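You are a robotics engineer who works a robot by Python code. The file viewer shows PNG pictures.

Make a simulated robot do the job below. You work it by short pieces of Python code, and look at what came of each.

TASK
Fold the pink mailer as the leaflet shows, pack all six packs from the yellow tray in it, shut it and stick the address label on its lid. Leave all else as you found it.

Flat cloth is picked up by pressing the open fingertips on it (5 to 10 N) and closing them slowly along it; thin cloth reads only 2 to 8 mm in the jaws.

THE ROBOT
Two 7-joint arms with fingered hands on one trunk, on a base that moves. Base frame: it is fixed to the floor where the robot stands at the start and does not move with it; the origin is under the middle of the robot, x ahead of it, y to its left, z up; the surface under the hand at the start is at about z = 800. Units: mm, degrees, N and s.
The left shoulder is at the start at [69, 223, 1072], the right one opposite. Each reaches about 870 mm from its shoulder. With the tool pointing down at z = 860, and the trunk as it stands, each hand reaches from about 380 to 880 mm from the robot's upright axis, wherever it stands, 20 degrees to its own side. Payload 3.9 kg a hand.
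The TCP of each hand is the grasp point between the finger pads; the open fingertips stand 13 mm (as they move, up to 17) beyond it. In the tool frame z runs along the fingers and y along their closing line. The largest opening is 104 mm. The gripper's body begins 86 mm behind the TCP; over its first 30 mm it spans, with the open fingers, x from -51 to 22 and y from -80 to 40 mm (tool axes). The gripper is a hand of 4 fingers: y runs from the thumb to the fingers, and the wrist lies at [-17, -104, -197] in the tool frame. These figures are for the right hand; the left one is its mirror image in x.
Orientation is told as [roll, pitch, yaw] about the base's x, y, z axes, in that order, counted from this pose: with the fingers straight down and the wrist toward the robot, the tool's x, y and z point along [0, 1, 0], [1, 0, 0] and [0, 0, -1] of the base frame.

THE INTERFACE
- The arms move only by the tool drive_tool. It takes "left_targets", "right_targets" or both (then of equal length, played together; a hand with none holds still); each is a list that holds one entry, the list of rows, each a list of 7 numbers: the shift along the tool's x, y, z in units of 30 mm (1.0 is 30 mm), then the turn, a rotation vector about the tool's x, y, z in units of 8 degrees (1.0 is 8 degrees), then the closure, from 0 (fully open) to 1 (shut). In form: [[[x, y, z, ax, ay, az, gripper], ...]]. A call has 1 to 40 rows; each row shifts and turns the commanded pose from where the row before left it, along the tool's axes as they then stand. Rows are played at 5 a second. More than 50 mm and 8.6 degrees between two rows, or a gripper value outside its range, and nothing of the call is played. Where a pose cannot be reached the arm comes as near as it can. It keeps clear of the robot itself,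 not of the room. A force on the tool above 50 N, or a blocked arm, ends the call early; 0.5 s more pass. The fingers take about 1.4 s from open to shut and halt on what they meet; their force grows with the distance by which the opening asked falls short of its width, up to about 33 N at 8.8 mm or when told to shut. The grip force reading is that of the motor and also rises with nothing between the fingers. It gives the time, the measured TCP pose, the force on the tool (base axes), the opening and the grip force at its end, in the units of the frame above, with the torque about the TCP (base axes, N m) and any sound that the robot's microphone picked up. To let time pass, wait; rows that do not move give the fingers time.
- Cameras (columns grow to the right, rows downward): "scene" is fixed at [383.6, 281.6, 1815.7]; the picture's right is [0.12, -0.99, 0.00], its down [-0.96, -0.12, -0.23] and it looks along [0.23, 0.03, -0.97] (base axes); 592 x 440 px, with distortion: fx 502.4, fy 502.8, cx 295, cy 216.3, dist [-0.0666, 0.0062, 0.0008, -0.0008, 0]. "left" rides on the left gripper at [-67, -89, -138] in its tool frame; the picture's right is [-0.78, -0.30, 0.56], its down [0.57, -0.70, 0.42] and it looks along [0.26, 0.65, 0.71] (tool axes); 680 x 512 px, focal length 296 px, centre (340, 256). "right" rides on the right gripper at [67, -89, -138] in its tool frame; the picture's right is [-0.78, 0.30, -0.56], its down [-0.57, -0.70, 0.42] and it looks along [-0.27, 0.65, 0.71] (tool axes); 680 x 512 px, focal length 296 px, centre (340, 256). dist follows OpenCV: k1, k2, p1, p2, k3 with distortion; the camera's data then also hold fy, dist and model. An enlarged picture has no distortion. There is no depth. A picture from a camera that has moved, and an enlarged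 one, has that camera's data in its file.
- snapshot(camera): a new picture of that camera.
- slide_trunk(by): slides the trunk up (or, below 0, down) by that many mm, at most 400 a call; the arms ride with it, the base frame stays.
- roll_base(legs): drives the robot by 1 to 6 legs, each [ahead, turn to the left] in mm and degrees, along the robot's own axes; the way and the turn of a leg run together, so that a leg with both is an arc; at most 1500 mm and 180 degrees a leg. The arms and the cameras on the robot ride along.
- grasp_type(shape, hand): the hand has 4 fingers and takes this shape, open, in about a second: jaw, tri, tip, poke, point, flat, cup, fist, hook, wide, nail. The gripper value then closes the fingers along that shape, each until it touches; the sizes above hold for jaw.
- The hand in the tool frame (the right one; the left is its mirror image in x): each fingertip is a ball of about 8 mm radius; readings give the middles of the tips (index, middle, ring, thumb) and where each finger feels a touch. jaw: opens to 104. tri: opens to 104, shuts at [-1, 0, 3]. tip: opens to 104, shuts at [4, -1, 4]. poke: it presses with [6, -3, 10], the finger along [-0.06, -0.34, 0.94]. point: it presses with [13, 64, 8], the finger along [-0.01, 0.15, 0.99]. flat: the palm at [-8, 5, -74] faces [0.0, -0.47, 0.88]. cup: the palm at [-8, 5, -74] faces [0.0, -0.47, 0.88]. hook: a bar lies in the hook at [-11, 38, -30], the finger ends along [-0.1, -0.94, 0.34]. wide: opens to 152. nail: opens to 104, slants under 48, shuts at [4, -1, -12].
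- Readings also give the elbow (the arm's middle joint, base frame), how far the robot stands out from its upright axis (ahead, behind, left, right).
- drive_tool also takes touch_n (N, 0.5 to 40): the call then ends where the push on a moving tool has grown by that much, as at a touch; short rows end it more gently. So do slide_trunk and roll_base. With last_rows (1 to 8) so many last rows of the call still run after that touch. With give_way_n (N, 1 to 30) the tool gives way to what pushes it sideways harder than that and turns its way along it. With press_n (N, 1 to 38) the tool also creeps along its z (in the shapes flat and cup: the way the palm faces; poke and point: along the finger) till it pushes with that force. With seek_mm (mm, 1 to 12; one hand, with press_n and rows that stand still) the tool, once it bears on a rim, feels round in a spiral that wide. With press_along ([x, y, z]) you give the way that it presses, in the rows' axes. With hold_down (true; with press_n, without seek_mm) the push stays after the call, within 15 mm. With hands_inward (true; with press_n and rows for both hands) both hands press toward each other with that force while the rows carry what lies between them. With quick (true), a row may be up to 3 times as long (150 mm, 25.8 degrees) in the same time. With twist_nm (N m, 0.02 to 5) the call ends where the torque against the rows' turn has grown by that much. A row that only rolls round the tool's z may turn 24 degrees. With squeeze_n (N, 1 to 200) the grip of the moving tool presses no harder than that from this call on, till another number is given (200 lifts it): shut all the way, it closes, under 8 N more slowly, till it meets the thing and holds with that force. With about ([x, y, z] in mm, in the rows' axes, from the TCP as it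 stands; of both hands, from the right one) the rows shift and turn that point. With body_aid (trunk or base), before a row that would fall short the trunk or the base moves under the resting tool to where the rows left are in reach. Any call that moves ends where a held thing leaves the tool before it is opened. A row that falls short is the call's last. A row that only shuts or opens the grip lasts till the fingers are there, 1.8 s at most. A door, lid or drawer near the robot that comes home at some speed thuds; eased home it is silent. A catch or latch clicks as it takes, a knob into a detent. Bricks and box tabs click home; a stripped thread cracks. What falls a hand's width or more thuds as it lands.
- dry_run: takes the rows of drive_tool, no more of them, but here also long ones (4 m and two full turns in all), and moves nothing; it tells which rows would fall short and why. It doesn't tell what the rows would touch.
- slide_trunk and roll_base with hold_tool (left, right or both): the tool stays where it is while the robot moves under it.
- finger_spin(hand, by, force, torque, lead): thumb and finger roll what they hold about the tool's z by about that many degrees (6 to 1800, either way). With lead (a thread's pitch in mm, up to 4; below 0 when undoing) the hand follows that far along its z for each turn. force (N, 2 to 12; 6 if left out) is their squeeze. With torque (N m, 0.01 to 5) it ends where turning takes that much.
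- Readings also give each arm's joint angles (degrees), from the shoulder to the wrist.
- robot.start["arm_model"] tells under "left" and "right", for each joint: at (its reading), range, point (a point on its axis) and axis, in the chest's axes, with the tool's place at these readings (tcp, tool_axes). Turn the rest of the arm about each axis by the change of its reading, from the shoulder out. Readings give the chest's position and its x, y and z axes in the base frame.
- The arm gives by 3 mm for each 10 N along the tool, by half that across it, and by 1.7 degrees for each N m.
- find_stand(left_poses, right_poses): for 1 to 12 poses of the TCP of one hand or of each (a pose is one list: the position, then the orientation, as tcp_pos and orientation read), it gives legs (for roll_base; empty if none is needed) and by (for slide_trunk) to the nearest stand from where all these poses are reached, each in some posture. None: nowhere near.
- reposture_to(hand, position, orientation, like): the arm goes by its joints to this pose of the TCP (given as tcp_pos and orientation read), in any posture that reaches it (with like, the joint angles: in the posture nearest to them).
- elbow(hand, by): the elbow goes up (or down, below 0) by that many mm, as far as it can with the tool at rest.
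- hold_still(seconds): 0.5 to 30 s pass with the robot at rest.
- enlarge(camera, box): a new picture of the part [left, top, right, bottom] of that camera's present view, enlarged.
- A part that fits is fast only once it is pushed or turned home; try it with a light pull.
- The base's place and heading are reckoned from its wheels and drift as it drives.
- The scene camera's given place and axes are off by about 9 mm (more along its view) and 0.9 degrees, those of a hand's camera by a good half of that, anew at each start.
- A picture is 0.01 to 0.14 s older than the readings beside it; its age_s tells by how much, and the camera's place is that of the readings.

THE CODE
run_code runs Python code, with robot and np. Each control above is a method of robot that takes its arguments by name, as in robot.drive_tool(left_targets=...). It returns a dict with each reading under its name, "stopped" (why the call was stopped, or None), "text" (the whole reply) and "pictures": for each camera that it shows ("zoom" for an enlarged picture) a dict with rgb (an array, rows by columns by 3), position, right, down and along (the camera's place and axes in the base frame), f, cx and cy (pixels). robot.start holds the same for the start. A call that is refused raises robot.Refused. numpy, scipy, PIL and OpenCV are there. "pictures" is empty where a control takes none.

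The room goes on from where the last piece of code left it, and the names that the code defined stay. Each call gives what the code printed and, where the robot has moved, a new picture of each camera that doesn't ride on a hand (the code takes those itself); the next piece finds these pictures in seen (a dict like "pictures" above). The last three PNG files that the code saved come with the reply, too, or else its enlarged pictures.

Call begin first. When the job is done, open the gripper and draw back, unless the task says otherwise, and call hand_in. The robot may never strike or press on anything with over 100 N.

Request:
begin()

```text
The code runs in /workdir/runs/start0.
time: 0.0
left_tcp_pos: [373.6, 459.9, 1032.7]
left_orientation: [-0.1, 0.0, 0.0]
left_ft_force: [0.4, 0.1, 0.2]
left_torque: [0.04, 0.01, 0.0]
left_width: 103.8
left_finger_force: 0.0
left_shape: jaw
left_fingertips: [[-11.9, 58.7, 1.8], [11.0, 59.9, 4.2], [35.0, 60.3, -0.1], [0.1, -60.0, 1.3]]
left_joint angles: [-2.3, 56.8, 52.1, 133.6, 76.5, -112.4, 16.2]
left_elbow: [79.0, 477.3, 933.2]
right_tcp_pos: [505.1, 16.3, 1060.7]
right_orientation: [0.0, 0.0, 0.1]
right_ft_force: [-0.9, -0.9, 0.1]
right_torque: [0.03, 0.03, -0.01]
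right_width: 103.6
right_finger_force: 0.0
right_shape: jaw
right_fingertips: [[12.0, 59.4, 2.6], [-11.2, 60.2, 4.0], [-35.4, 59.7, -0.1], [0.5, -60.4, 1.0]]
right_joint angles: [96.9, 49.4, -56.9, 100.3, -106.7, 96.5, -111.3]
right_elbow: [341.2, -328.4, 1176.8]
trunk travel left (down, up): [-525.0, 415.0]
robot x, y, heading: [2.3, -3.4, 0.0]
stands out: [582.0, 235.0, 548.0, 397.0]
chest position: [-0.6, 0.8, 1072.7]
chest axes: [[1.0, 0.0, -0.0001], [0.0, 1.0, -0.0001], [0.0001, 0.0001, 1.0]]
at 0 s; pictures: scene
```

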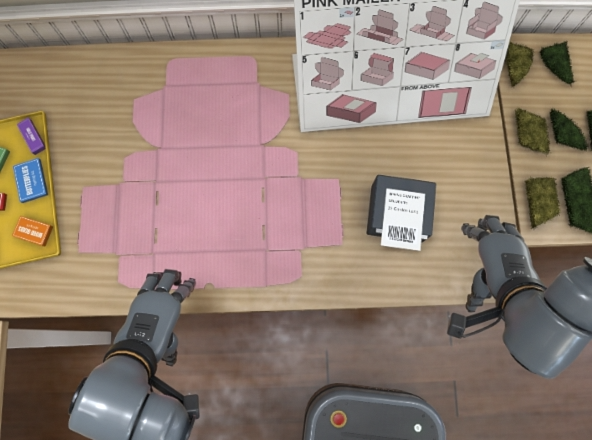

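```python
from PIL import Image
import cv2, json
print({k:v for k,v in robot.start.items() if k not in ('pictures',)})
def save(p,name):
    Image.fromarray(p['rgb']).save(name)
r=robot.enlarge(camera='scene',box=[290,0,520,140]); z=r['pictures']['zoom']; save(z,'a.png'); print(z['rgb'].shape, r['text'])
r=robot.enlarge(camera='scene',box=[60,40,360,300]); z=r['pictures']['zoom']; save(z,'b.png')
r=robot.enlarge(camera='scene',box=[0,90,150,280]); z=r['pictures']['zoom']; save(z,'c.png')
```

```text
{'stopped': None, 'text': 'time: 0.0\nleft_tcp_pos: [373.6, 459.9, 1032.7]\nleft_orientation: [-0.1, 0.0, 0.0]\nleft_ft_force: [0.4, 0.1, 0.2]\nleft_torque: [0.04, 0.01, 0.0]\nleft_width: 103.8\nleft_finger_force: 0.0\nleft_shape: jaw\nleft_fingertips: [[-11.9, 58.7, 1.8], [11.0, 59.9, 4.2], [35.0, 60.3, -0.1], [0.1, -60.0, 1.3]]\nleft_joint angles: [-2.3, 56.8, 52.1, 133.6, 76.5, -112.4, 16.2]\nleft_elbow: [79.0, 477.3, 933.2]\nright_tcp_pos: [505.1, 16.3, 1060.7]\nright_orientation: [0.0, 0.0, 0.1]\nright_ft_force: [-0.9, -0.9, 0.1]\nright_torque: [0.03, 0.03, -0.01]\nright_width: 103.6\nright_finger_force: 0.0\nright_shape: jaw\nright_fingertips: [[12.0, 59.4, 2.6], [-11.2, 60.2, 4.0], [-35.4, 59.7, -0.1], [0.5, -60.4, 1.0]]\nright_joint angles: [96.9, 49.4, -56.9, 100.3, -106.7, 96.5, -111.3]\nright_elbow: [341.2, -328.4, 1176.8]\ntrunk travel left (down, up): [-525.0, 415.0]\nrobot x, y, heading: [2.3, -3.4, 0.0]\nstands out: [582.0, 235.0, 548.0, 397.0]\nchest position: [-0.6, 0.8, 1072.7]\nchest axes: [[1.0, 0.0, -0.0001], [0.0, 1.0, -0.0001], [0.0001, 0.0001, 1.0]]', 'time': 0.0, 'left_tcp_pos': [373.6, 459.9, 1032.7], 'left_orientation': [-0.1, 0.0, 0.0], 'left_ft_force': [0.4, 0.1, 0.2], 'left_torque': [0.04, 0.01, 0.0], 'left_width': 103.8, 'left_finger_force': 0.0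, 'left_shape': 'jaw', 'left_fingertips': [[-11.9, 58.7, 1.8], [11.0, 59.9, 4.2], [35.0, 60.3, -0.1], [0.1, -60.0, 1.3]], 'left_joint angles': [-2.3, 56.8, 52.1, 133.6, 76.5, -112.4, 16.2], 'left_elbow': [79.0, 477.3, 933.2], 'right_tcp_pos': [505.1, 16.3, 1060.7], 'right_orientation': [0.0, 0.0, 0.1], 'right_ft_force': [-0.9, -0.9, 0.1], 'right_torque': [0.03, 0.03, -0.01], 'right_width': 103.6, 'right_finger_force': 0.0, 'right_shape': 'jaw', 'right_fingertips': [[12.0, 59.4, 2.6], [-11.2, 60.2, 4.0], [-35.4, 59.7, -0.1], [0.5, -60.4, 1.0]], 'right_joint angles': [96.9, 49.4, -56.9, 100.3, -106.7, 96.5, -111.3], 'right_elbow': [341.2, -328.4, 1176.8], 'trunk travel left (down, up)': [-525.0, 415.0], 'robot x, y, heading': [2.3, -3.4, 0.0], 'stands out': [582.0, 235.0, 548.0, 397.0], 'chest position': [-0.6, 0.8, 1072.7], 'chest axes': [[1.0, 0.0, -0.0001], [0.0, 1.0, -0.0001], [0.0001, 0.0001, 1.0]], 'arm_model': {'left': {'at': [-2.29, 56.75, 52.13, 133.63, 76.53, -112.39, 16.23], 'range': [[-66.0, 170.0], [-23.0, 147.0], [-147.0, 147.0], [2.0, 144.0], [-164.0, 164.0], [-115.0, 115.0], [-172.0, 172.0]], 'point': [[69.8, 153.4, 0.1], [69.0, 222.9, 0.1], [66.4, 295.4, -47.4], [79.0, 477.8, -139.2], [143.7, 476.7, -46.5], [268.6, 475.9, 158.2], [301.7, 475.9, 114.3]], 'axis': [[0.0, -0.9553, -0.2956], [0.9992, 0.0118, -0.038], [0.0307, -0.8362, 0.5475], [0.7732, -0.3272, -0.5432], [-0.4796, 0.2585, -0.8385], [-0.2233, -0.9601, -0.1683], [-0.602, 0.0, 0.7985]], 'slides': [False, False, False, False, False, False, False], 'tcp': [373.1, 459.1, -38.3], 'tool_axes': [[0.0, 1.0, 0.0], [1.0, 0.0, 0.0002], [0.0002, 0.0, -1.0]]}, 'right': {'at': [96.94, 49.37, -56.93, 100.35, -106.74, 96.5, -111.31], 'range': [[-66.0, 170.0], [-23.0, 147.0], [-147.0, 147.0], [2.0, 144.0], [-164.0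, 164.0], [-115.0, 115.0], [-172.0, 172.0]], 'point': [[69.8, -153.7, 0.1], [90.2, -216.4, 22.0], [163.1, -257.9, 44.2], [344.4, -329.4, 106.5], [395.1, -237.9, 149.5], [400.3, -1.0, 186.3], [433.4, -1.0, 142.4]], 'axis': [[0.0, -0.9554, 0.2954], [0.1209, -0.2932, -0.9484], [0.8401, -0.4786, 0.2551], [-0.3898, -0.2058, 0.8976], [0.2201, 0.9257, 0.3078], [-0.744, 0.3633, -0.5608], [0.6019, 0.0001, -0.7985]], 'slides': [False, False, False, False, False, False, False], 'tcp': [504.7, 15.9, -10.2], 'tool_axes': [[-0.0002, 1.0, 0.0], [1.0, 0.0002, 0.0002], [0.0002, 0.0, -1.0]]}}}
(444, 592, 3) 2.50 times; it has an f, cx and cy of its own
at 0 s; pictures: a.png, b.png, c.png
```

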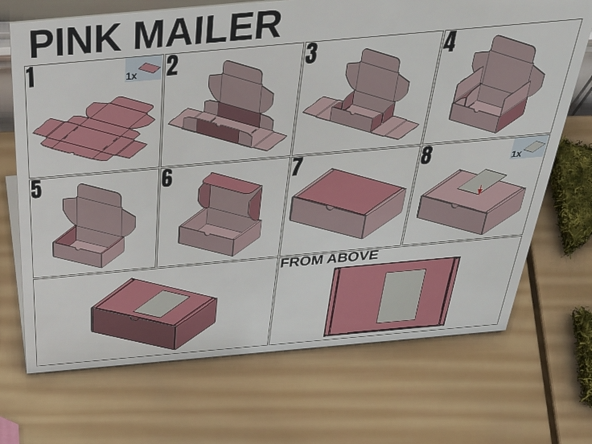

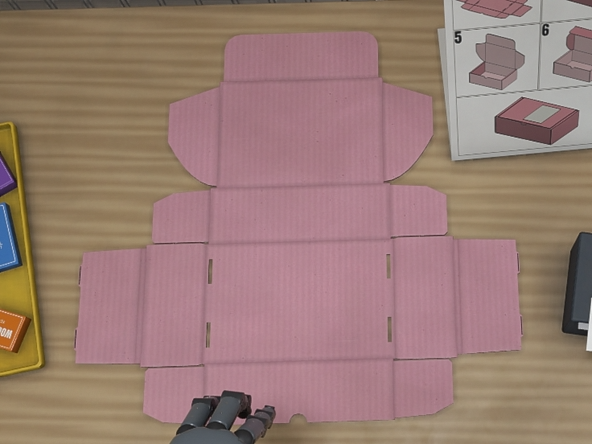

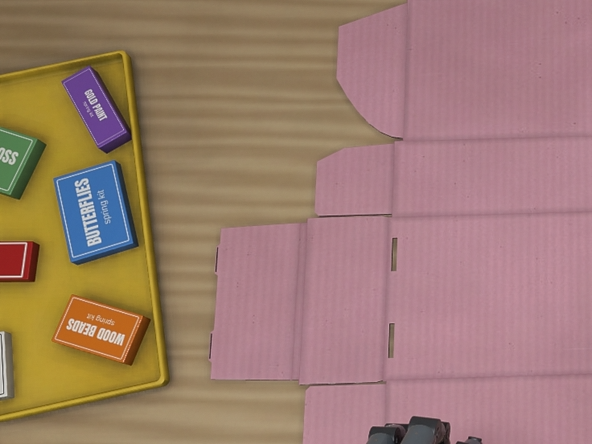

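```python
def zoom(cam,box):
    return robot.enlarge(camera=cam,box=box)['pictures']['zoom']
def up(p,s=2):
    a=p['rgb'] if isinstance(p,dict) else p
    return cv2.resize(a,None,fx=s,fy=s,interpolation=cv2.INTER_CUBIC)
z1=zoom('scene',[295,0,405,70]); z2=zoom('scene',[400,-0,515,70]); z3=zoom('scene',[295,50,405,130]); z4=zoom('scene',[395,40,510,125])
Image.fromarray(np.hstack([up(z1,1.5),up(z2,1.5)])).save('a.png')
Image.fromarray(np.hstack([up(z3,1.5),up(z4,1.5)])).save('b.png')
print({k:v for k,v in z1.items() if k!='rgb'})
print({k:v for k,v in robot.start['pictures']['scene'].items() if k!='rgb'})
```

```text
{'position': array([ 383.6,  281.6, 1815.7]), 'right': array([ 0.1233, -0.9924,  0.    ]), 'down': array([-0.965 , -0.1199, -0.2332]), 'along': array([ 0.2314,  0.0288, -0.9724]), 'f': 2655.3, 'cx': -0.1, 'cy': 1191.8, 'age_s': 0.099}
{'position': array([ 383.6,  281.6, 1815.7]), 'right': array([ 0.1233, -0.9924,  0.    ]), 'down': array([-0.965 , -0.1199, -0.2332]), 'along': array([ 0.2314,  0.0288, -0.9724]), 'f': 502.4, 'cx': 295.0, 'cy': 216.3, 'fy': 502.8, 'dist': array([-0.0666,  0.0062,  0.0008, -0.0008,  0.    ]), 'model': 'radial', 'age_s': 0.099}
at 0 s; pictures: a.png, b.png
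```

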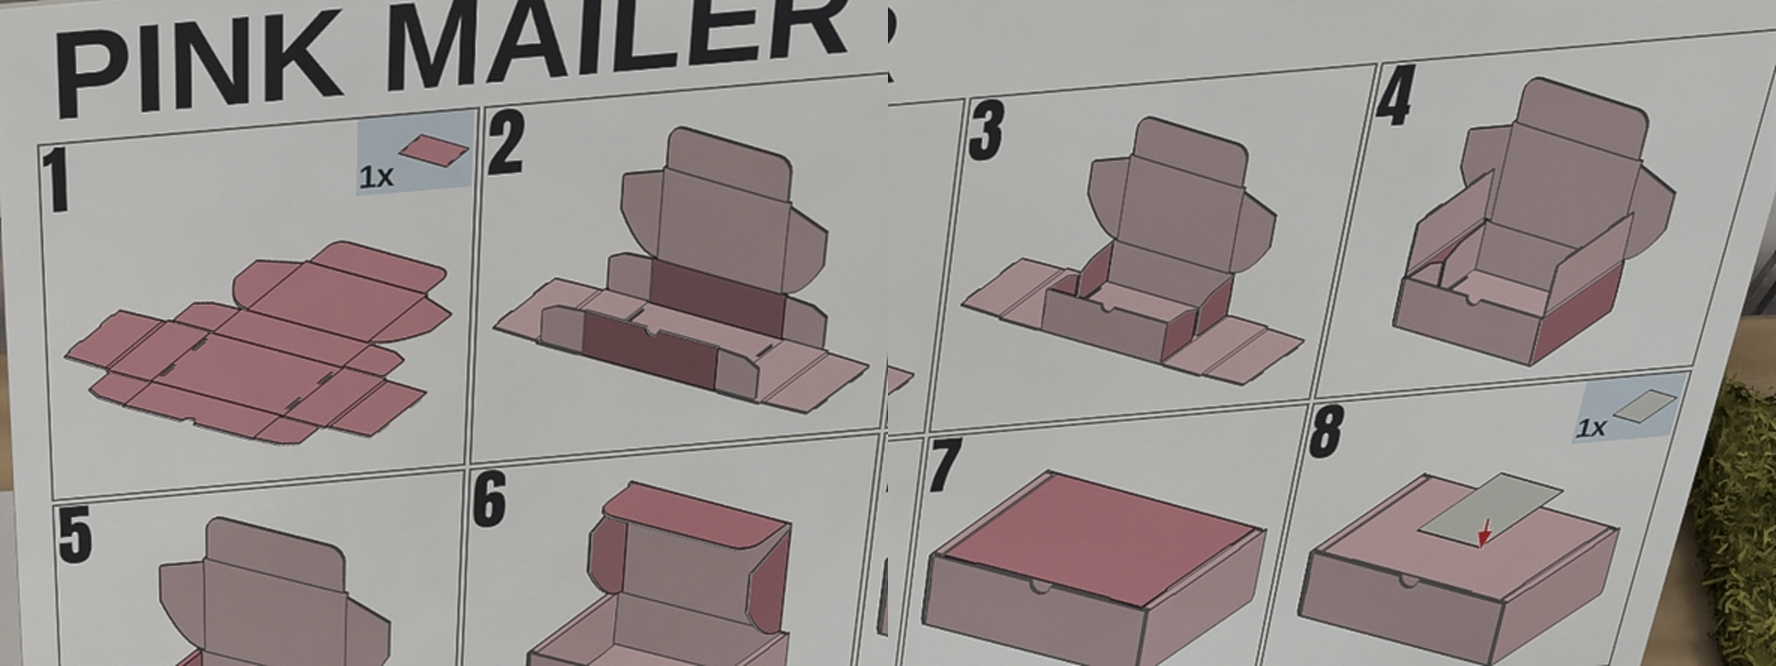

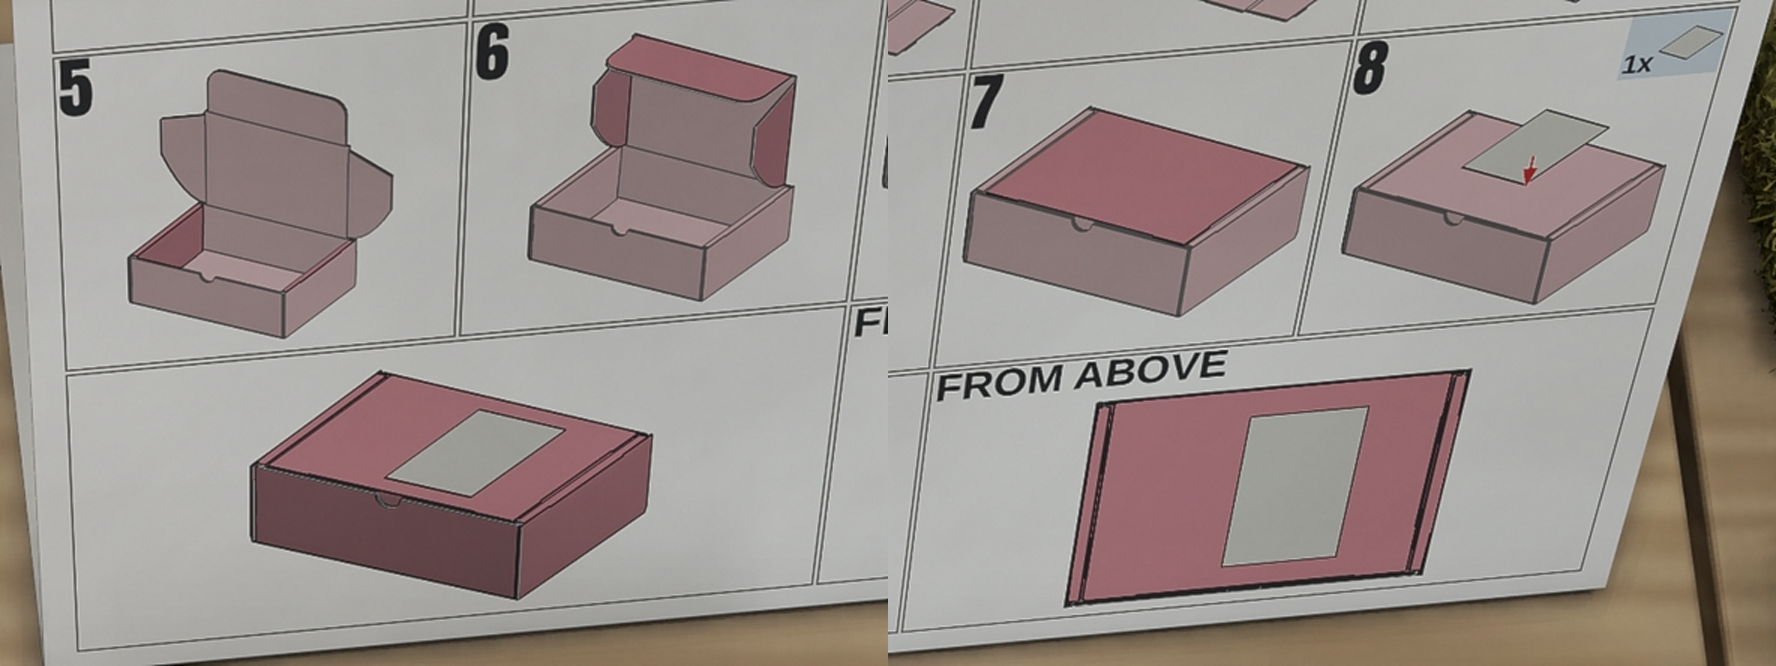

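```python
from scipy.spatial.transform import Rotation as Rot
from PIL import ImageDraw
def proj(p,P):
    P=np.asarray(P,float); d=P-np.asarray(p['position'])
    x=d@np.asarray(p['right']); y=d@np.asarray(p['down']); z=d@np.asarray(p['along'])
    z=np.where(z>1,z,np.nan)
    x=x/z;y=y/z
    if 'dist' in p and p['dist'] is not None:
        k1,k2,p1,p2,k3=p['dist']; r2=x*x+y*y; s=1+k1*r2+k2*r2*r2+k3*r2**3
        x,y=x*s+2*p1*x*y+p2*(r2+2*x*x), y*s+p1*(r2+2*y*y)+2*p2*x*y
    return np.stack([p['f']*x+p['cx'],p.get('fy',p['f'])*y+p['cy']],-1)
def ray(p,u,v):
    x=(u-p['cx'])/p['f']; y=(v-p['cy'])/p.get('fy',p['f'])
    if 'dist' in p and p['dist'] is not None:
        x,y=cv2.undistortPoints(np.array([[[x,y]]],float),np.eye(3),np.array(p['dist'],float))[0,0]
    d=x*np.asarray(p['right'])+y*np.asarray(p['down'])+np.asarray(p['along'])
    return np.asarray(p['position'],float),d/np.linalg.norm(d)
def hit(p,u,v,z=800):
    o,d=ray(p,u,v); return o+d*(z-o[2])/d[2]
def top(p,x0,x1,y0,y1,z=800,s=2,grid=50):
    xs=x1-np.arange(int((x1-x0)*s))/s; ys=y1-np.arange(int((y1-y0)*s))/s
    X,Y=np.meshgrid(xs,ys,indexing='ij')
    uv=np.nan_to_num(proj(p,np.stack([X,Y,X*0+z],-1)),nan=-10).astype(np.float32)
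    im=Image.fromarray(cv2.remap(p['rgb'],uv[...,0],uv[...,1],cv2.INTER_CUBIC))
    d=ImageDraw.Draw(im,'RGBA')
    if grid:
        for x in np.arange(np.ceil(x0/grid)*grid,x1,grid):
            d.line([(0,(x1-x)*s),(im.size[0],(x1-x)*s)],fill=(0,255,255,70)); d.text((2,(x1-x)*s),str(int(x)),fill=(0,0,255,255))
        for y in np.arange(np.ceil(y0/grid)*grid,y1,grid):
            d.line([((y1-y)*s,0),((y1-y)*s,im.size[1])],fill=(0,255,255,70)); d.text(((y1-y)*s+2,2),str(int(y)),fill=(0,0,255,255))
    return im
sc=robot.snapshot(camera='scene')['pictures']['scene']
top(sc,350,1150,-350,950,s=1).save('a.png')
zb=zoom('scene',[60,40,360,300])
top(zb,420,1020,180,800,s=2).save('b.png')
l=robot.snapshot(camera='left')['pictures']['left']; r=robot.snapshot(camera='right')['pictures']['right']
Image.fromarray(np.hstack([l['rgb'],r['rgb']])).save('c.png')
```

```text
at 0 s; pictures: a.png, b.png, c.png
```

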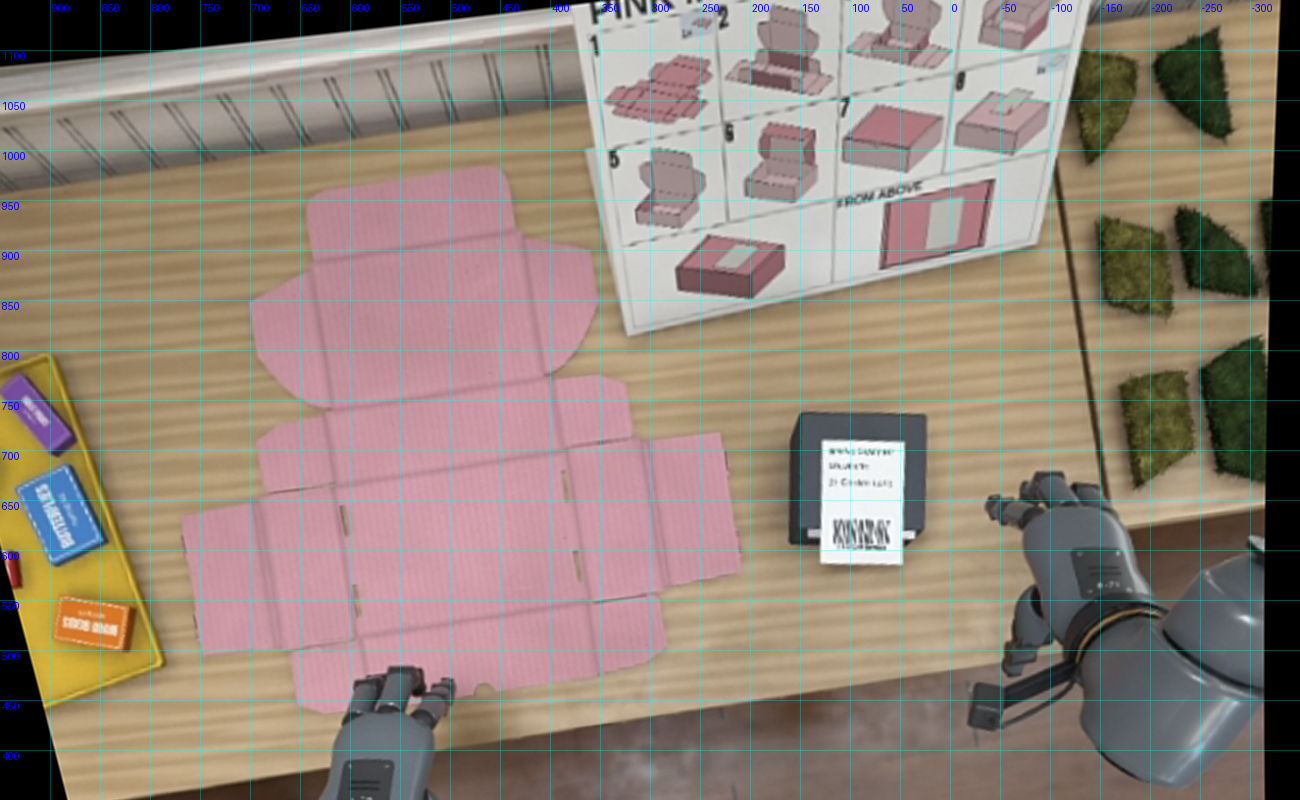

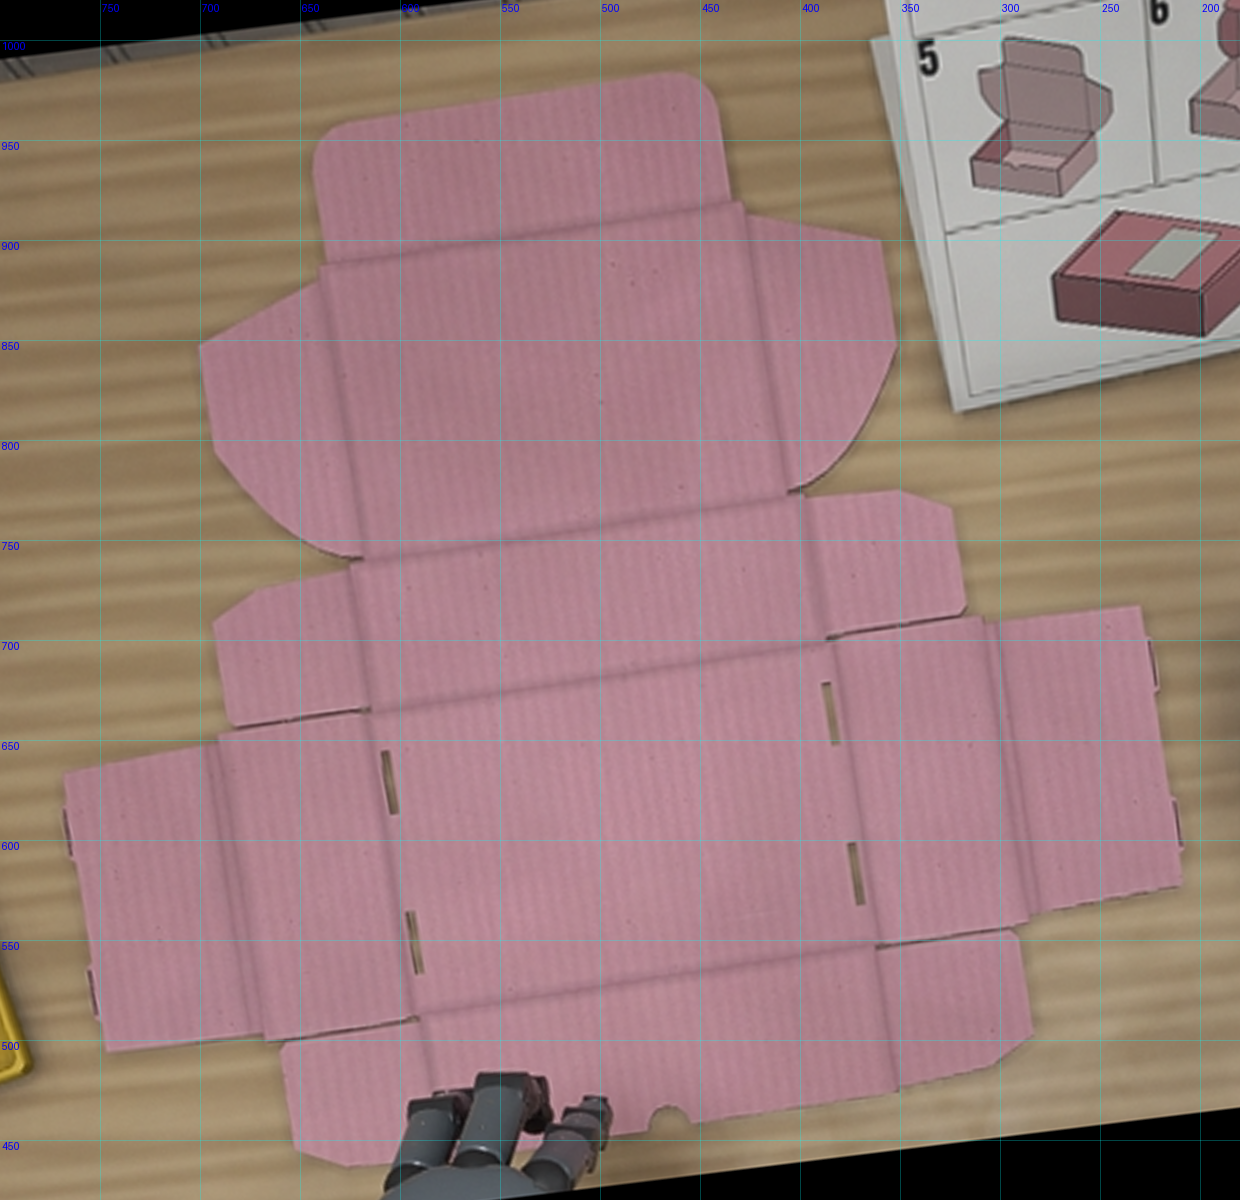

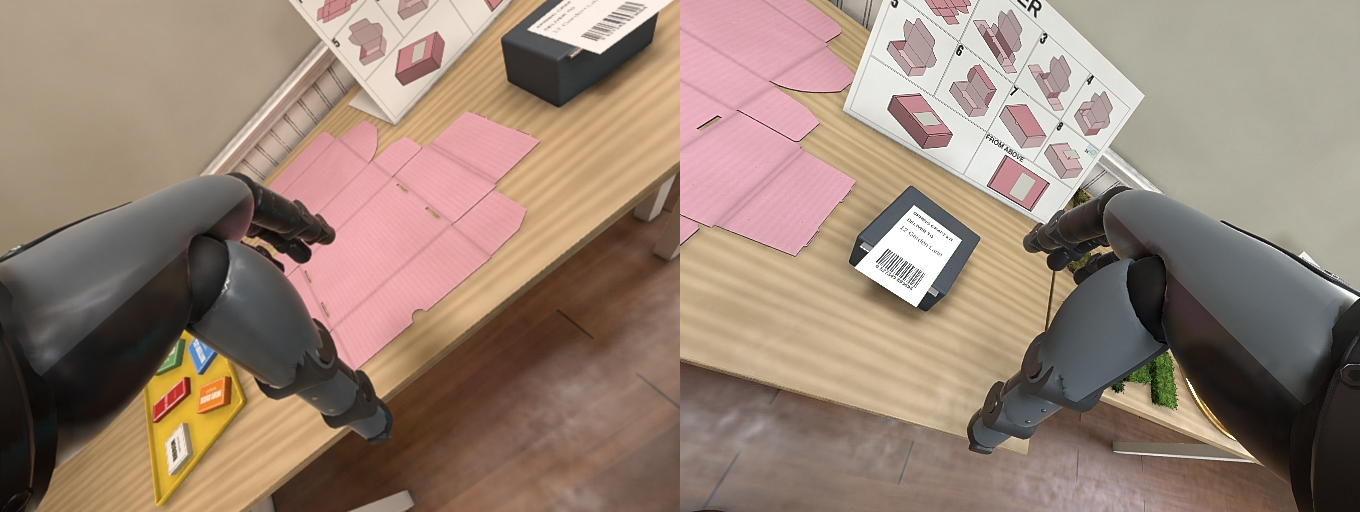

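```python
import time
R0=np.array([[0,1,0],[1,0,0],[0,0,-1.]]).T
def ori2R(o): return Rot.from_euler('xyz',o,degrees=True).as_matrix()@R0
def R2ori(R): return Rot.from_matrix(R@R0.T).as_euler('xyz',degrees=True)
S=dict(robot.start)
def upd(r):
    for k,v in r.items():
        if k not in('pictures',): S[k]=v
    return r
def pose(h): return np.array(S[h+'_tcp_pos'],float), ori2R(S[h+'_orientation'])
r=robot.snapshot(camera='scene'); print(r.keys(), r['text'])
z=zoom('left',[250,80,560,380]); Image.fromarray(up(z,1.5)).save('a.png')
z=zoom('right',[0,0,220,280]); Image.fromarray(up(z,1.5)).save('b.png')
z=zoom('scene',[0,280,480,440]); Image.fromarray(up(z,1.5)).save('c.png')
print(robot.find_stand(left_poses=[[607,600,830,0,0,8],[900,550,830,0,0,8],[470,480,830,0,0,8],[620,900,850,0,0,8]],right_poses=[[607,400,830,0,0,8],[900,520,830,0,0,8],[470,470,830,0,0,8],[620,220,830,0,0,8]]))
```

```text
dict_keys(['stopped', 'text', 'taken', 'pictures']) taken
{'stopped': None, 'text': 'legs: [[0.0, 60.3], [604.7, 0.0], [0.0, -60.3]]\nby: 200.0', 'legs': [[0.0, 60.3], [604.7, 0.0], [0.0, -60.3]], 'by': 200.0, 'pictures': {}}
at 0 s; pictures: scene, a.png, b.png, c.png
```

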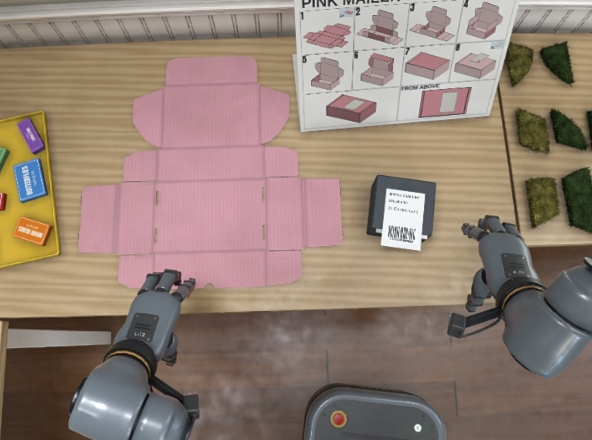

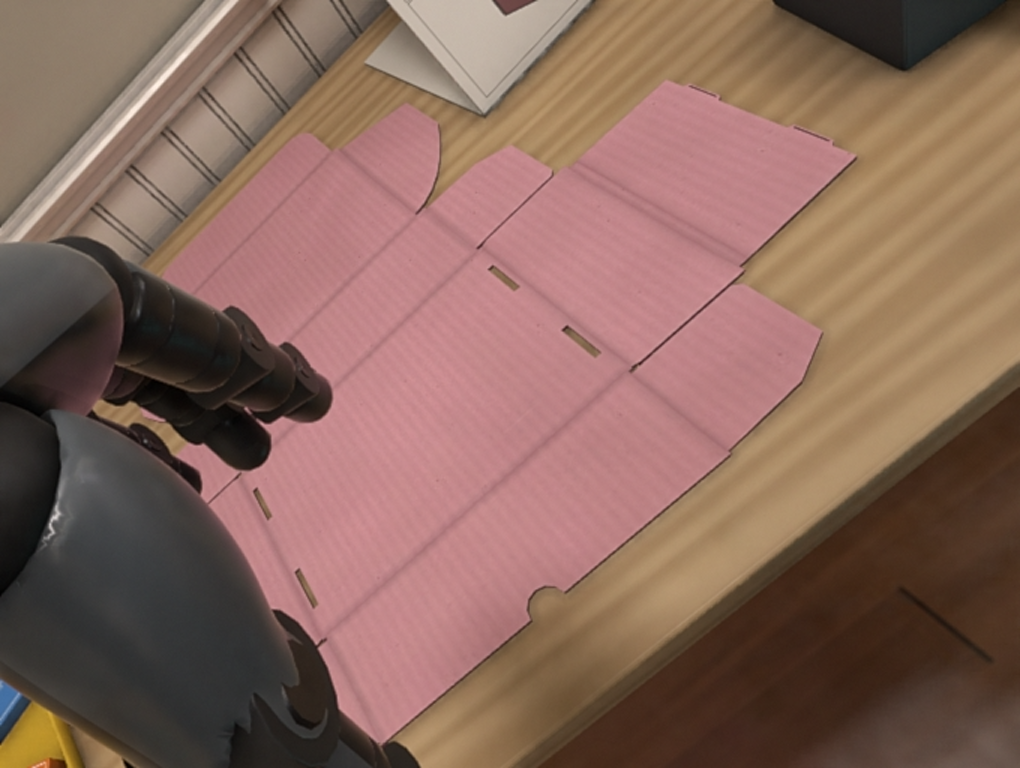

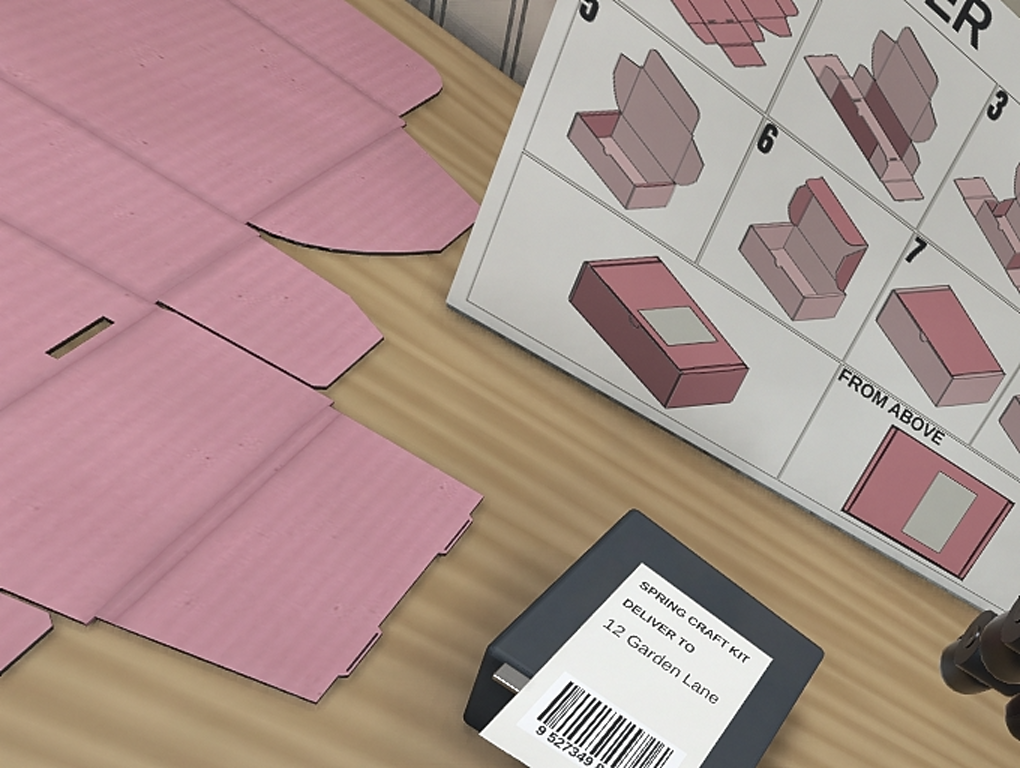

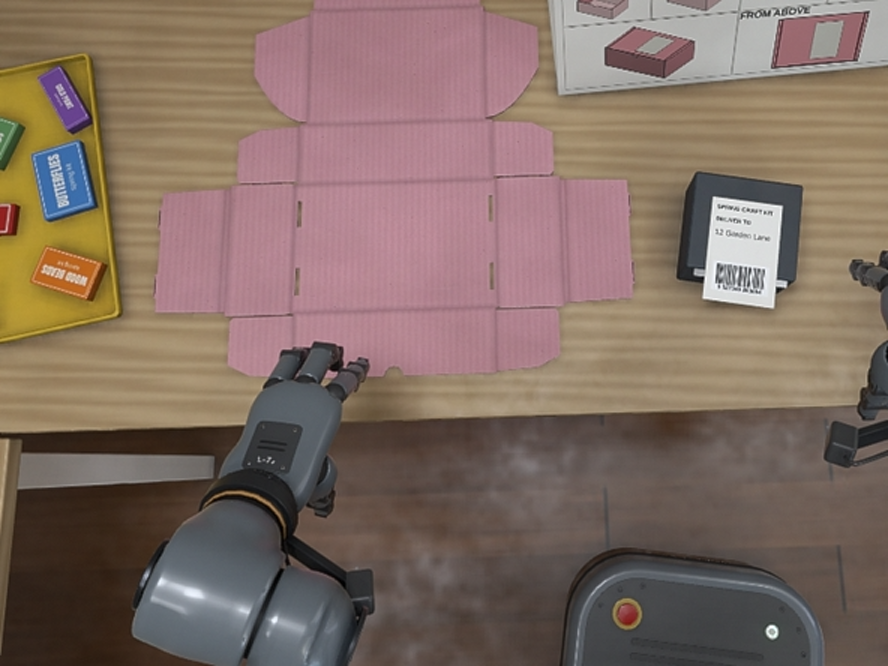

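```python
G={'left':0.0,'right':0.0}
CMD={h:pose(h) for h in('left','right')}
def seg_rows(p0,R0_,p1,R1,g0,g1,n):
    rv=Rot.from_matrix(R0_.T@R1).as_rotvec()
    rows=[];p=p0;R=R0_
    for i in range(1,n+1):
        pn=p0+(p1-p0)*i/n; Rn=R0_@Rot.from_rotvec(rv*i/n).as_matrix()
        rows.append(list(R.T@(pn-p)/30)+list(np.degrees(rv/n)/8)+[float(np.clip(g0+(g1-g0)*i/n,0,1))])
        p,R=pn,Rn
    return rows
def nseg(p0,R0_,p1,R1,step,ang):
    a=np.degrees(np.linalg.norm(Rot.from_matrix(R0_.T@R1).as_rotvec()))
    return max(1,int(np.ceil(np.linalg.norm(p1-p0)/step-1e-6)),int(np.ceil(a/ang-1e-6)))
def asR(o,cur):
    if o is None: return cur
    o=np.asarray(o,float)
    return o if o.shape==(3,3) else ori2R(o)
def path_rows(h,wps,step=30,ang=7,start=None):
    p,R=start or pose(h); g=G[h]; rows=[]
    for w in wps:
        p1=p if w[0] is None else np.asarray(w[0],float); R1=asR(w[1] if len(w)>1 else None,R); g1=w[2] if len(w)>2 and w[2] is not None else g
        rows+=seg_rows(p,R,p1,R1,g,g1,nseg(p,R,p1,R1,step,ang)); p,R,g=p1,R1,g1
    return rows
def brief(hs=('left','right')):
    for h in hs:
        print(h,S[h+'_tcp_pos'],S[h+'_orientation'],'F',S[h+'_ft_force'],'w',S[h+'_width'],'gf',S[h+'_finger_force'])
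def extra(r):
    known=('time','left_','right_','trunk travel','robot x','stands out','chest ')
    for ln in r['text'].split('\n'):
        if not ln.startswith(known) or 'touch' in ln: print('  >',ln)
def drive(L=None,Rr=None,**kw):
    n=max(len(L or []),len(Rr or []))
    if L is not None: L=L+[[0]*6+[L[-1][6]]]*(n-len(L))
    if Rr is not None: Rr=Rr+[[0]*6+[Rr[-1][6]]]*(n-len(Rr))
    for i in range(0,n,40):
        a={}
        if L is not None: a['left_targets']=[[[float(x) for x in r] for r in L[i:i+40]]]
        if Rr is not None: a['right_targets']=[[[float(x) for x in r] for r in Rr[i:i+40]]]
        r=upd(robot.drive_tool(**a,**kw))
        if L is not None: G['left']=L[i:i+40][-1][6]
        if Rr is not None: G['right']=Rr[i:i+40][-1][6]
        extra(r)
        if r['stopped']: print('STOPPED',r['stopped']); break
    return r
def go(h,*wps,step=30,ang=7,**kw):
    rows=path_rows(h,wps,step,ang)
    r=drive(L=rows,**kw) if h=='left' else drive(Rr=rows,**kw)
    brief([h]); return r
def dry(h,*wps,start=None):
    rows=path_rows(h,wps,45,8,start)
    if len(rows)>40: rows=path_rows(h,wps,150,25,start)
    r=robot.dry_run(**{h+'_targets':[[[float(x) for x in q] for q in rows]]}); print(h,len(rows),'rows:',r['text']); return r
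def snap(c): return robot.snapshot(camera=c)['pictures'][c]
dry('left',([330,480,1080],[0,0,60]))
dry('left',([330,480,1080],[0,0,90]))
dry('left',([330,480,1080],[0,0,120]))
```

```text
left 8 rows: every row is in reach
left fingertips at the last pose, as now bent (base frame): [[369.0, 524.0, 1078.0], [350.0, 537.0, 1077.0], [329.0, 549.0, 1081.0], [300.0, 427.0, 1080.0]]
left 12 rows: left hand would fall short: row 12 (row 12: joint 1, 6 at its end (1 is at the shoulder); short by 6.0 mm and 8.0 degrees; another posture of the arm reaches the last pose; with body_aid the robot looks for a place from which the rows are in reach)
left fingertips at the last pose, as now bent (base frame): [[342.0, 538.0, 1078.0], [319.0, 539.0, 1077.0], [295.0, 539.0, 1081.0], [330.0, 419.0, 1079.0]]
left 16 rows: left hand would fall short: row 12, 13, 14, 15, 16 (row 12: joint 1, 6 at its end (1 is at the shoulder); short by 5.0 mm and 8.0 degrees; another posture of the arm reaches the last pose; with body_aid the robot looks for a place from which the rows are in reach)
left fingertips at the last pose, as now bent (base frame): [[311.0, 536.0, 1079.0], [290.0, 526.0, 1078.0], [269.0, 514.0, 1082.0], [360.0, 427.0, 1081.0]]
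at 0 s; pictures: scene
```

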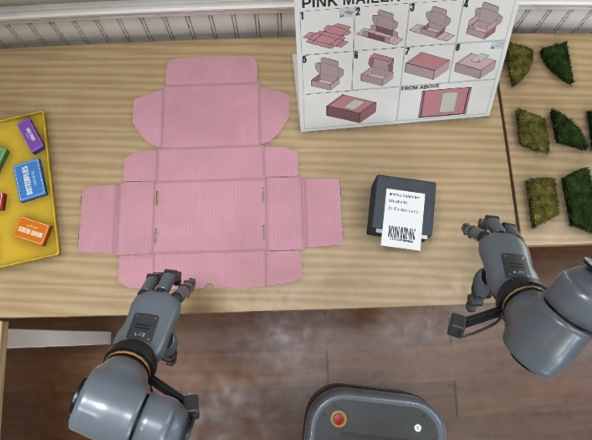

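```python
go('left',([330,500,1100],[0,0,75]))
l=snap('left'); Image.fromarray(up(l,1.5)).save('a.png')
top(l,-300,1000,200,1500,z=800,s=0.8,grid=100).save('b.png')
```

```text
> left joints allow a turn about the tool's z of: [160.0, 0.0]
left [329.7, 499.7, 1101.0] [-0.2, 0.0, 75.1] F [-0.3, -0.5, -0.8] w 103.8 gf 0.1
at 3 s; pictures: scene, a.png, b.png
```

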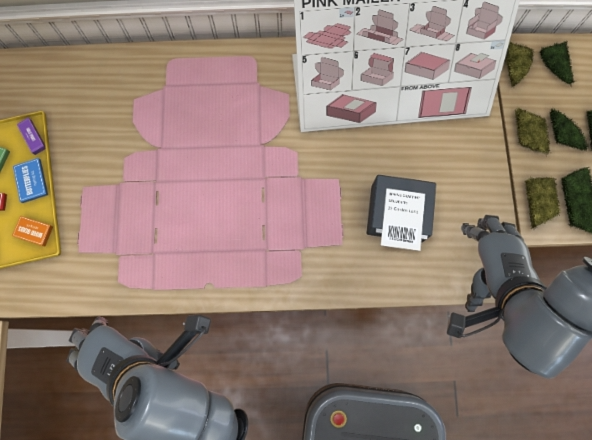

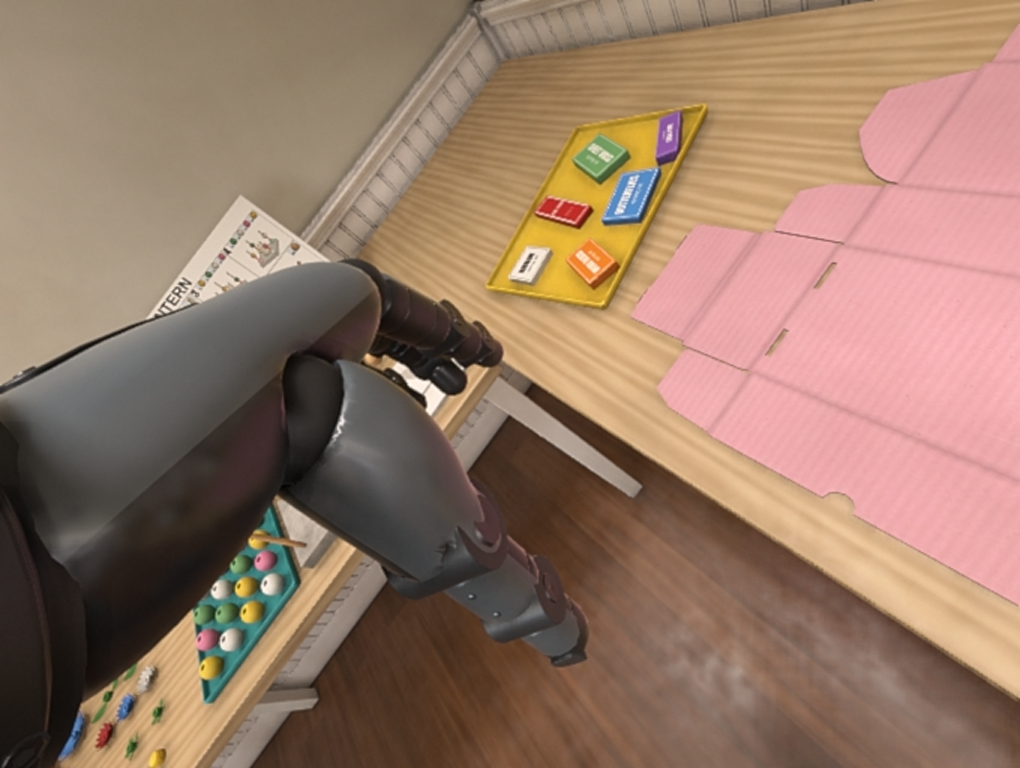

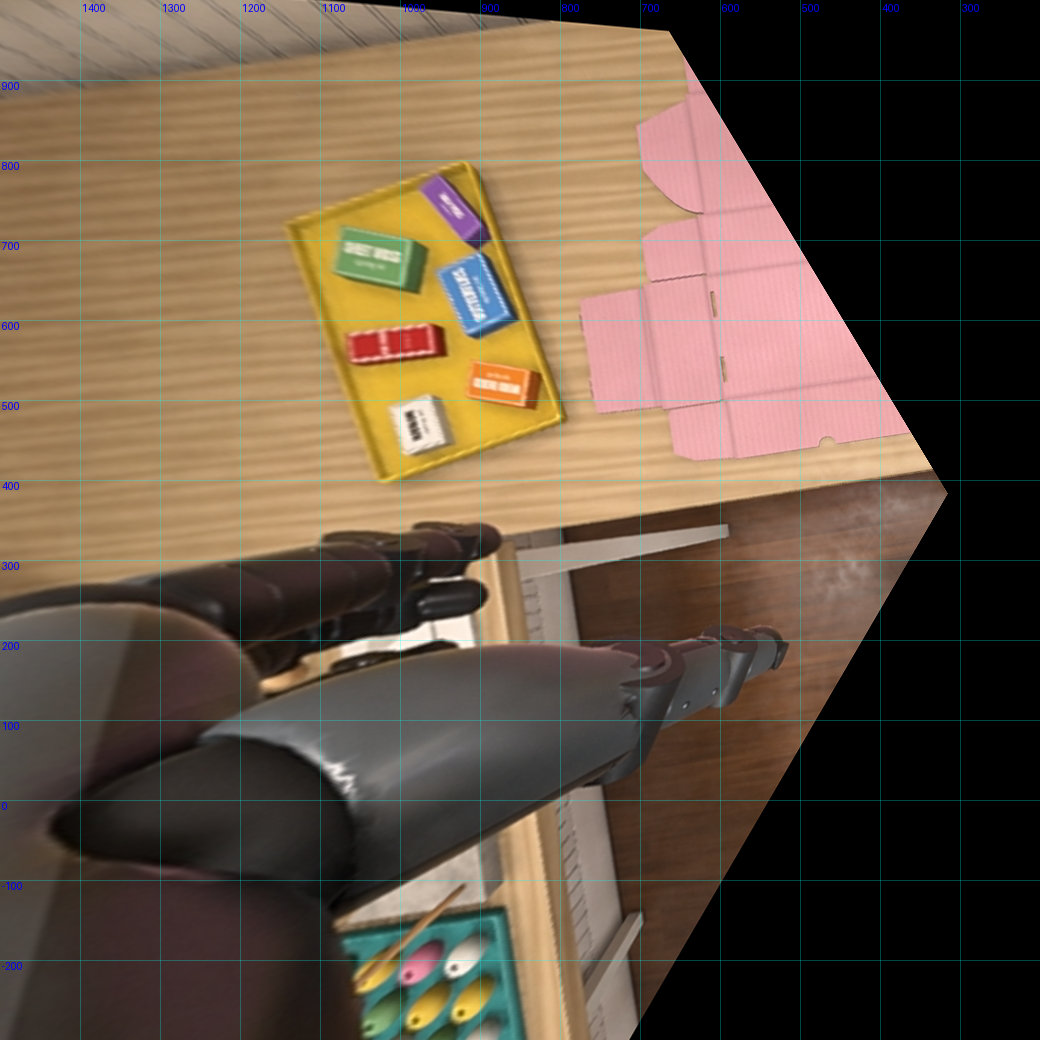

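```python
r=upd(robot.slide_trunk(by=200)); brief()
dry('left',([430,230,1150],[0,0,0]))
dry('right',([430,-200,1150],[0,0,0]))
go('right',([430,-200,1150],[0,0,0]))
go('left',([430,230,1150],[0,0,0]))
print(S['left_joint angles'],S['right_joint angles'],S['left_elbow'],S['right_elbow'],S['stands out'])
r=upd(robot.roll_base(legs=[[0,45]])); print(r['text'])
Image.fromarray(np.hstack([snap('left')['rgb'],snap('right')['rgb']])).save('c.png')
```

```text
left [329.1, 498.8, 1300.0] [-0.2, 0.0, 75.1] F [0.5, 0.6, -0.9] w 103.8 gf 0.1
right [505.8, 15.2, 1259.8] [0.0, 0.0, 0.1] F [0.7, 0.4, -0.1] w 103.6 gf 0.0
left 10 rows: left hand would fall short: row 4, 5, 6, 7 (row 4: joint 4 at its end (1 is at the shoulder); short by 27.0 mm and 6.0 degrees; another posture of the arm reaches the last pose; with body_aid the robot looks for a place from which the rows are in reach)
left fingertips at the last pose, as now bent (base frame): [[488.0, 218.0, 1147.0], [489.0, 241.0, 1146.0], [489.0, 265.0, 1150.0], [369.0, 231.0, 1150.0]]
right 6 rows: every row is in reach
right fingertips at the last pose, as now bent (base frame): [[488.0, -187.0, 1149.0], [489.0, -210.0, 1148.0], [489.0, -234.0, 1152.0], [369.0, -199.0, 1151.0]]
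  > right joints allow a turn about the tool's z of: [320.0, -30.0]
right [428.9, -197.6, 1150.1] [0.0, 0.0, 0.2] F [-0.3, 0.8, 0.5] w 103.6 gf 0.0
  > left hand out of reach, approached as far as the arm can: row 4 (row 4: joint 4 at its end (1 is at the shoulder); short by 16.0 mm and 4.0 degrees)
  > left joints allow a turn about the tool's z of: [170.0, -20.0]
left [363.1, 415.0, 1253.6] [0.3, 0.0, 51.5] F [0.7, 0.4, -0.4] w 103.8 gf 0.1
[-59.0, 87.2, 85.9, 143.8, 80.9, -101.5, 84.8] [66.0, 105.3, -49.1, 136.2, -97.3, 66.5, -123.1] [-8.1, 500.6, 1329.6] [124.6, -491.0, 1373.5] [506.0, 235.0, 577.0, 570.0]
time: 12.1
left_tcp_pos: [-47.1, 548.2, 1252.6]
left_orientation: [0.2, 0.0, 97.6]
left_ft_force: [0.2, -0.5, 0.3]
left_torque: [-0.02, 0.0, -0.02]
left_width: 103.8
left_finger_force: 0.0
left_shape: jaw
left_fingertips: [[-11.9, 58.7, 1.8], [11.0, 59.9, 4.2], [35.0, 60.3, -0.1], [0.1, -60.0, 1.3]]
left_joint angles: [-58.9, 87.1, 85.7, 143.8, 80.8, -101.5, 85.0]
left_elbow: [-367.3, 343.8, 1327.5]
right_tcp_pos: [440.8, 170.6, 1150.5]
right_orientation: [0.0, 0.0, 46.0]
right_ft_force: [-0.1, 0.3, 0.1]
right_torque: [-0.01, 0.02, -0.03]
right_width: 103.6
right_finger_force: 0.1
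right_shape: jaw
right_fingertips: [[12.0, 59.4, 2.6], [-11.2, 60.2, 4.0], [-34.9, 60.2, 0.4], [0.5, -60.4, 1.0]]
right_joint angles: [66.0, 105.3, -49.1, 136.4, -97.4, 66.5, -122.9]
right_elbow: [443.2, -250.7, 1371.5]
trunk travel left (down, up): [-724.0, 216.0]
robot x, y, heading: [-2.0, -2.3, 46.0]
stands out: [505.0, 243.0, 576.0, 570.0]
chest position: [0.8, -0.0, 1271.7]
chest axes: [[0.6948, 0.7192, -0.0002], [-0.7192, 0.6948, 0.0003], [0.0003, -0.0001, 1.0]]
at 12 s; pictures: scene, c.png
```

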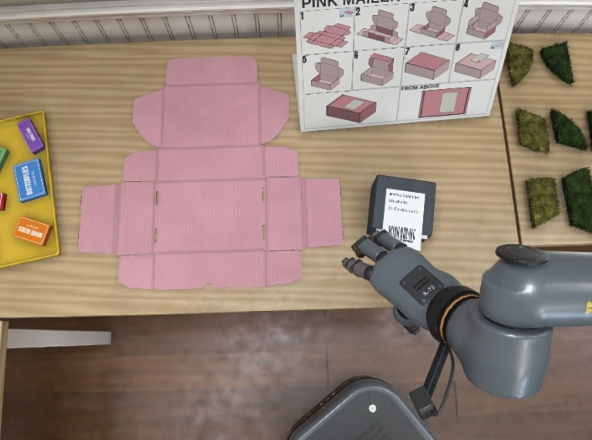

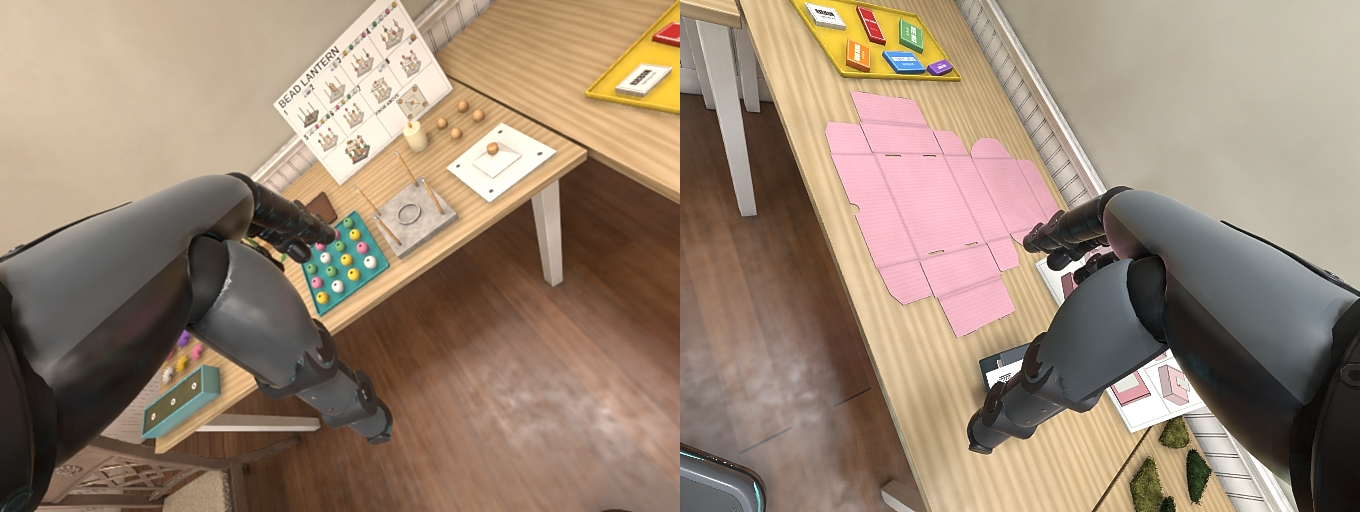

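```python
l=snap('left')
for uv,z in [((250,465),0),((200,470),450),((160,445),800),((100,445),1000),((318,425),0),((550,283),0),((585,152),800)]: print(uv,z,hit(l,*uv,z).round())
def Rz(a): return Rot.from_euler('z',a,degrees=True).as_matrix()
p=Rz(46)@np.array([450,200,1200.])
try:
    r=upd(robot.reposture_to(hand='left',position=[float(x) for x in p],orientation=[0,0,46],like=[20,60,40,130,80,-80,20])); print(r['text'])
except robot.Refused as e: print(e)
```

```text
(250, 465) 0 [-1507.   671.     0.]
(200, 470) 450 [-1309.   646.   450.]
(160, 445) 800 [-1018.   683.   800.]
(100, 445) 1000 [-931.  669. 1000.]
(318, 425) 0 [-1006.   747.     0.]
(550, 283) 0 [248. 956.   0.]
(585, 152) 800 [310. 883. 800.]
time: 13.6
left_tcp_pos: [168.2, 462.5, 1199.6]
left_orientation: [0.2, 0.2, 46.0]
left_ft_force: [-0.3, -0.5, 0.2]
left_torque: [0.02, -0.05, 0.01]
left_width: 103.8
left_finger_force: 0.0
left_shape: jaw
left_fingertips: [[-11.9, 58.7, 1.8], [11.0, 59.9, 4.2], [35.0, 60.3, -0.1], [0.1, -60.0, 1.3]]
left_joint angles: [-45.8, 115.1, 64.9, 143.5, 81.7, -66.3, 71.1]
left_elbow: [-269.9, 413.7, 1400.3]
right_tcp_pos: [440.3, 170.7, 1150.7]
right_orientation: [0.0, 0.0, 46.0]
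right_ft_force: [0.1, -0.2, 0.1]
right_torque: [-0.02, 0.01, -0.03]
right_width: 103.6
right_finger_force: 0.0
right_shape: jaw
right_fingertips: [[12.0, 59.4, 2.6], [-11.2, 60.2, 4.0], [-34.9, 60.2, 0.4], [0.5, -60.4, 1.0]]
right_joint angles: [65.7, 105.2, -49.3, 136.5, -97.8, 66.3, -122.7]
right_elbow: [442.1, -251.8, 1374.2]
trunk travel left (down, up): [-724.0, 216.0]
robot x, y, heading: [-2.0, -2.3, 46.0]
stands out: [527.0, 243.0, 555.0, 569.0]
chest position: [-0.9, 1.4, 1273.8]
chest axes: [[0.6953, 0.7188, -0.0001], [-0.7188, 0.6953, -0.0004], [-0.0002, 0.0003, 1.0]]
at 14 s; pictures: scene
```

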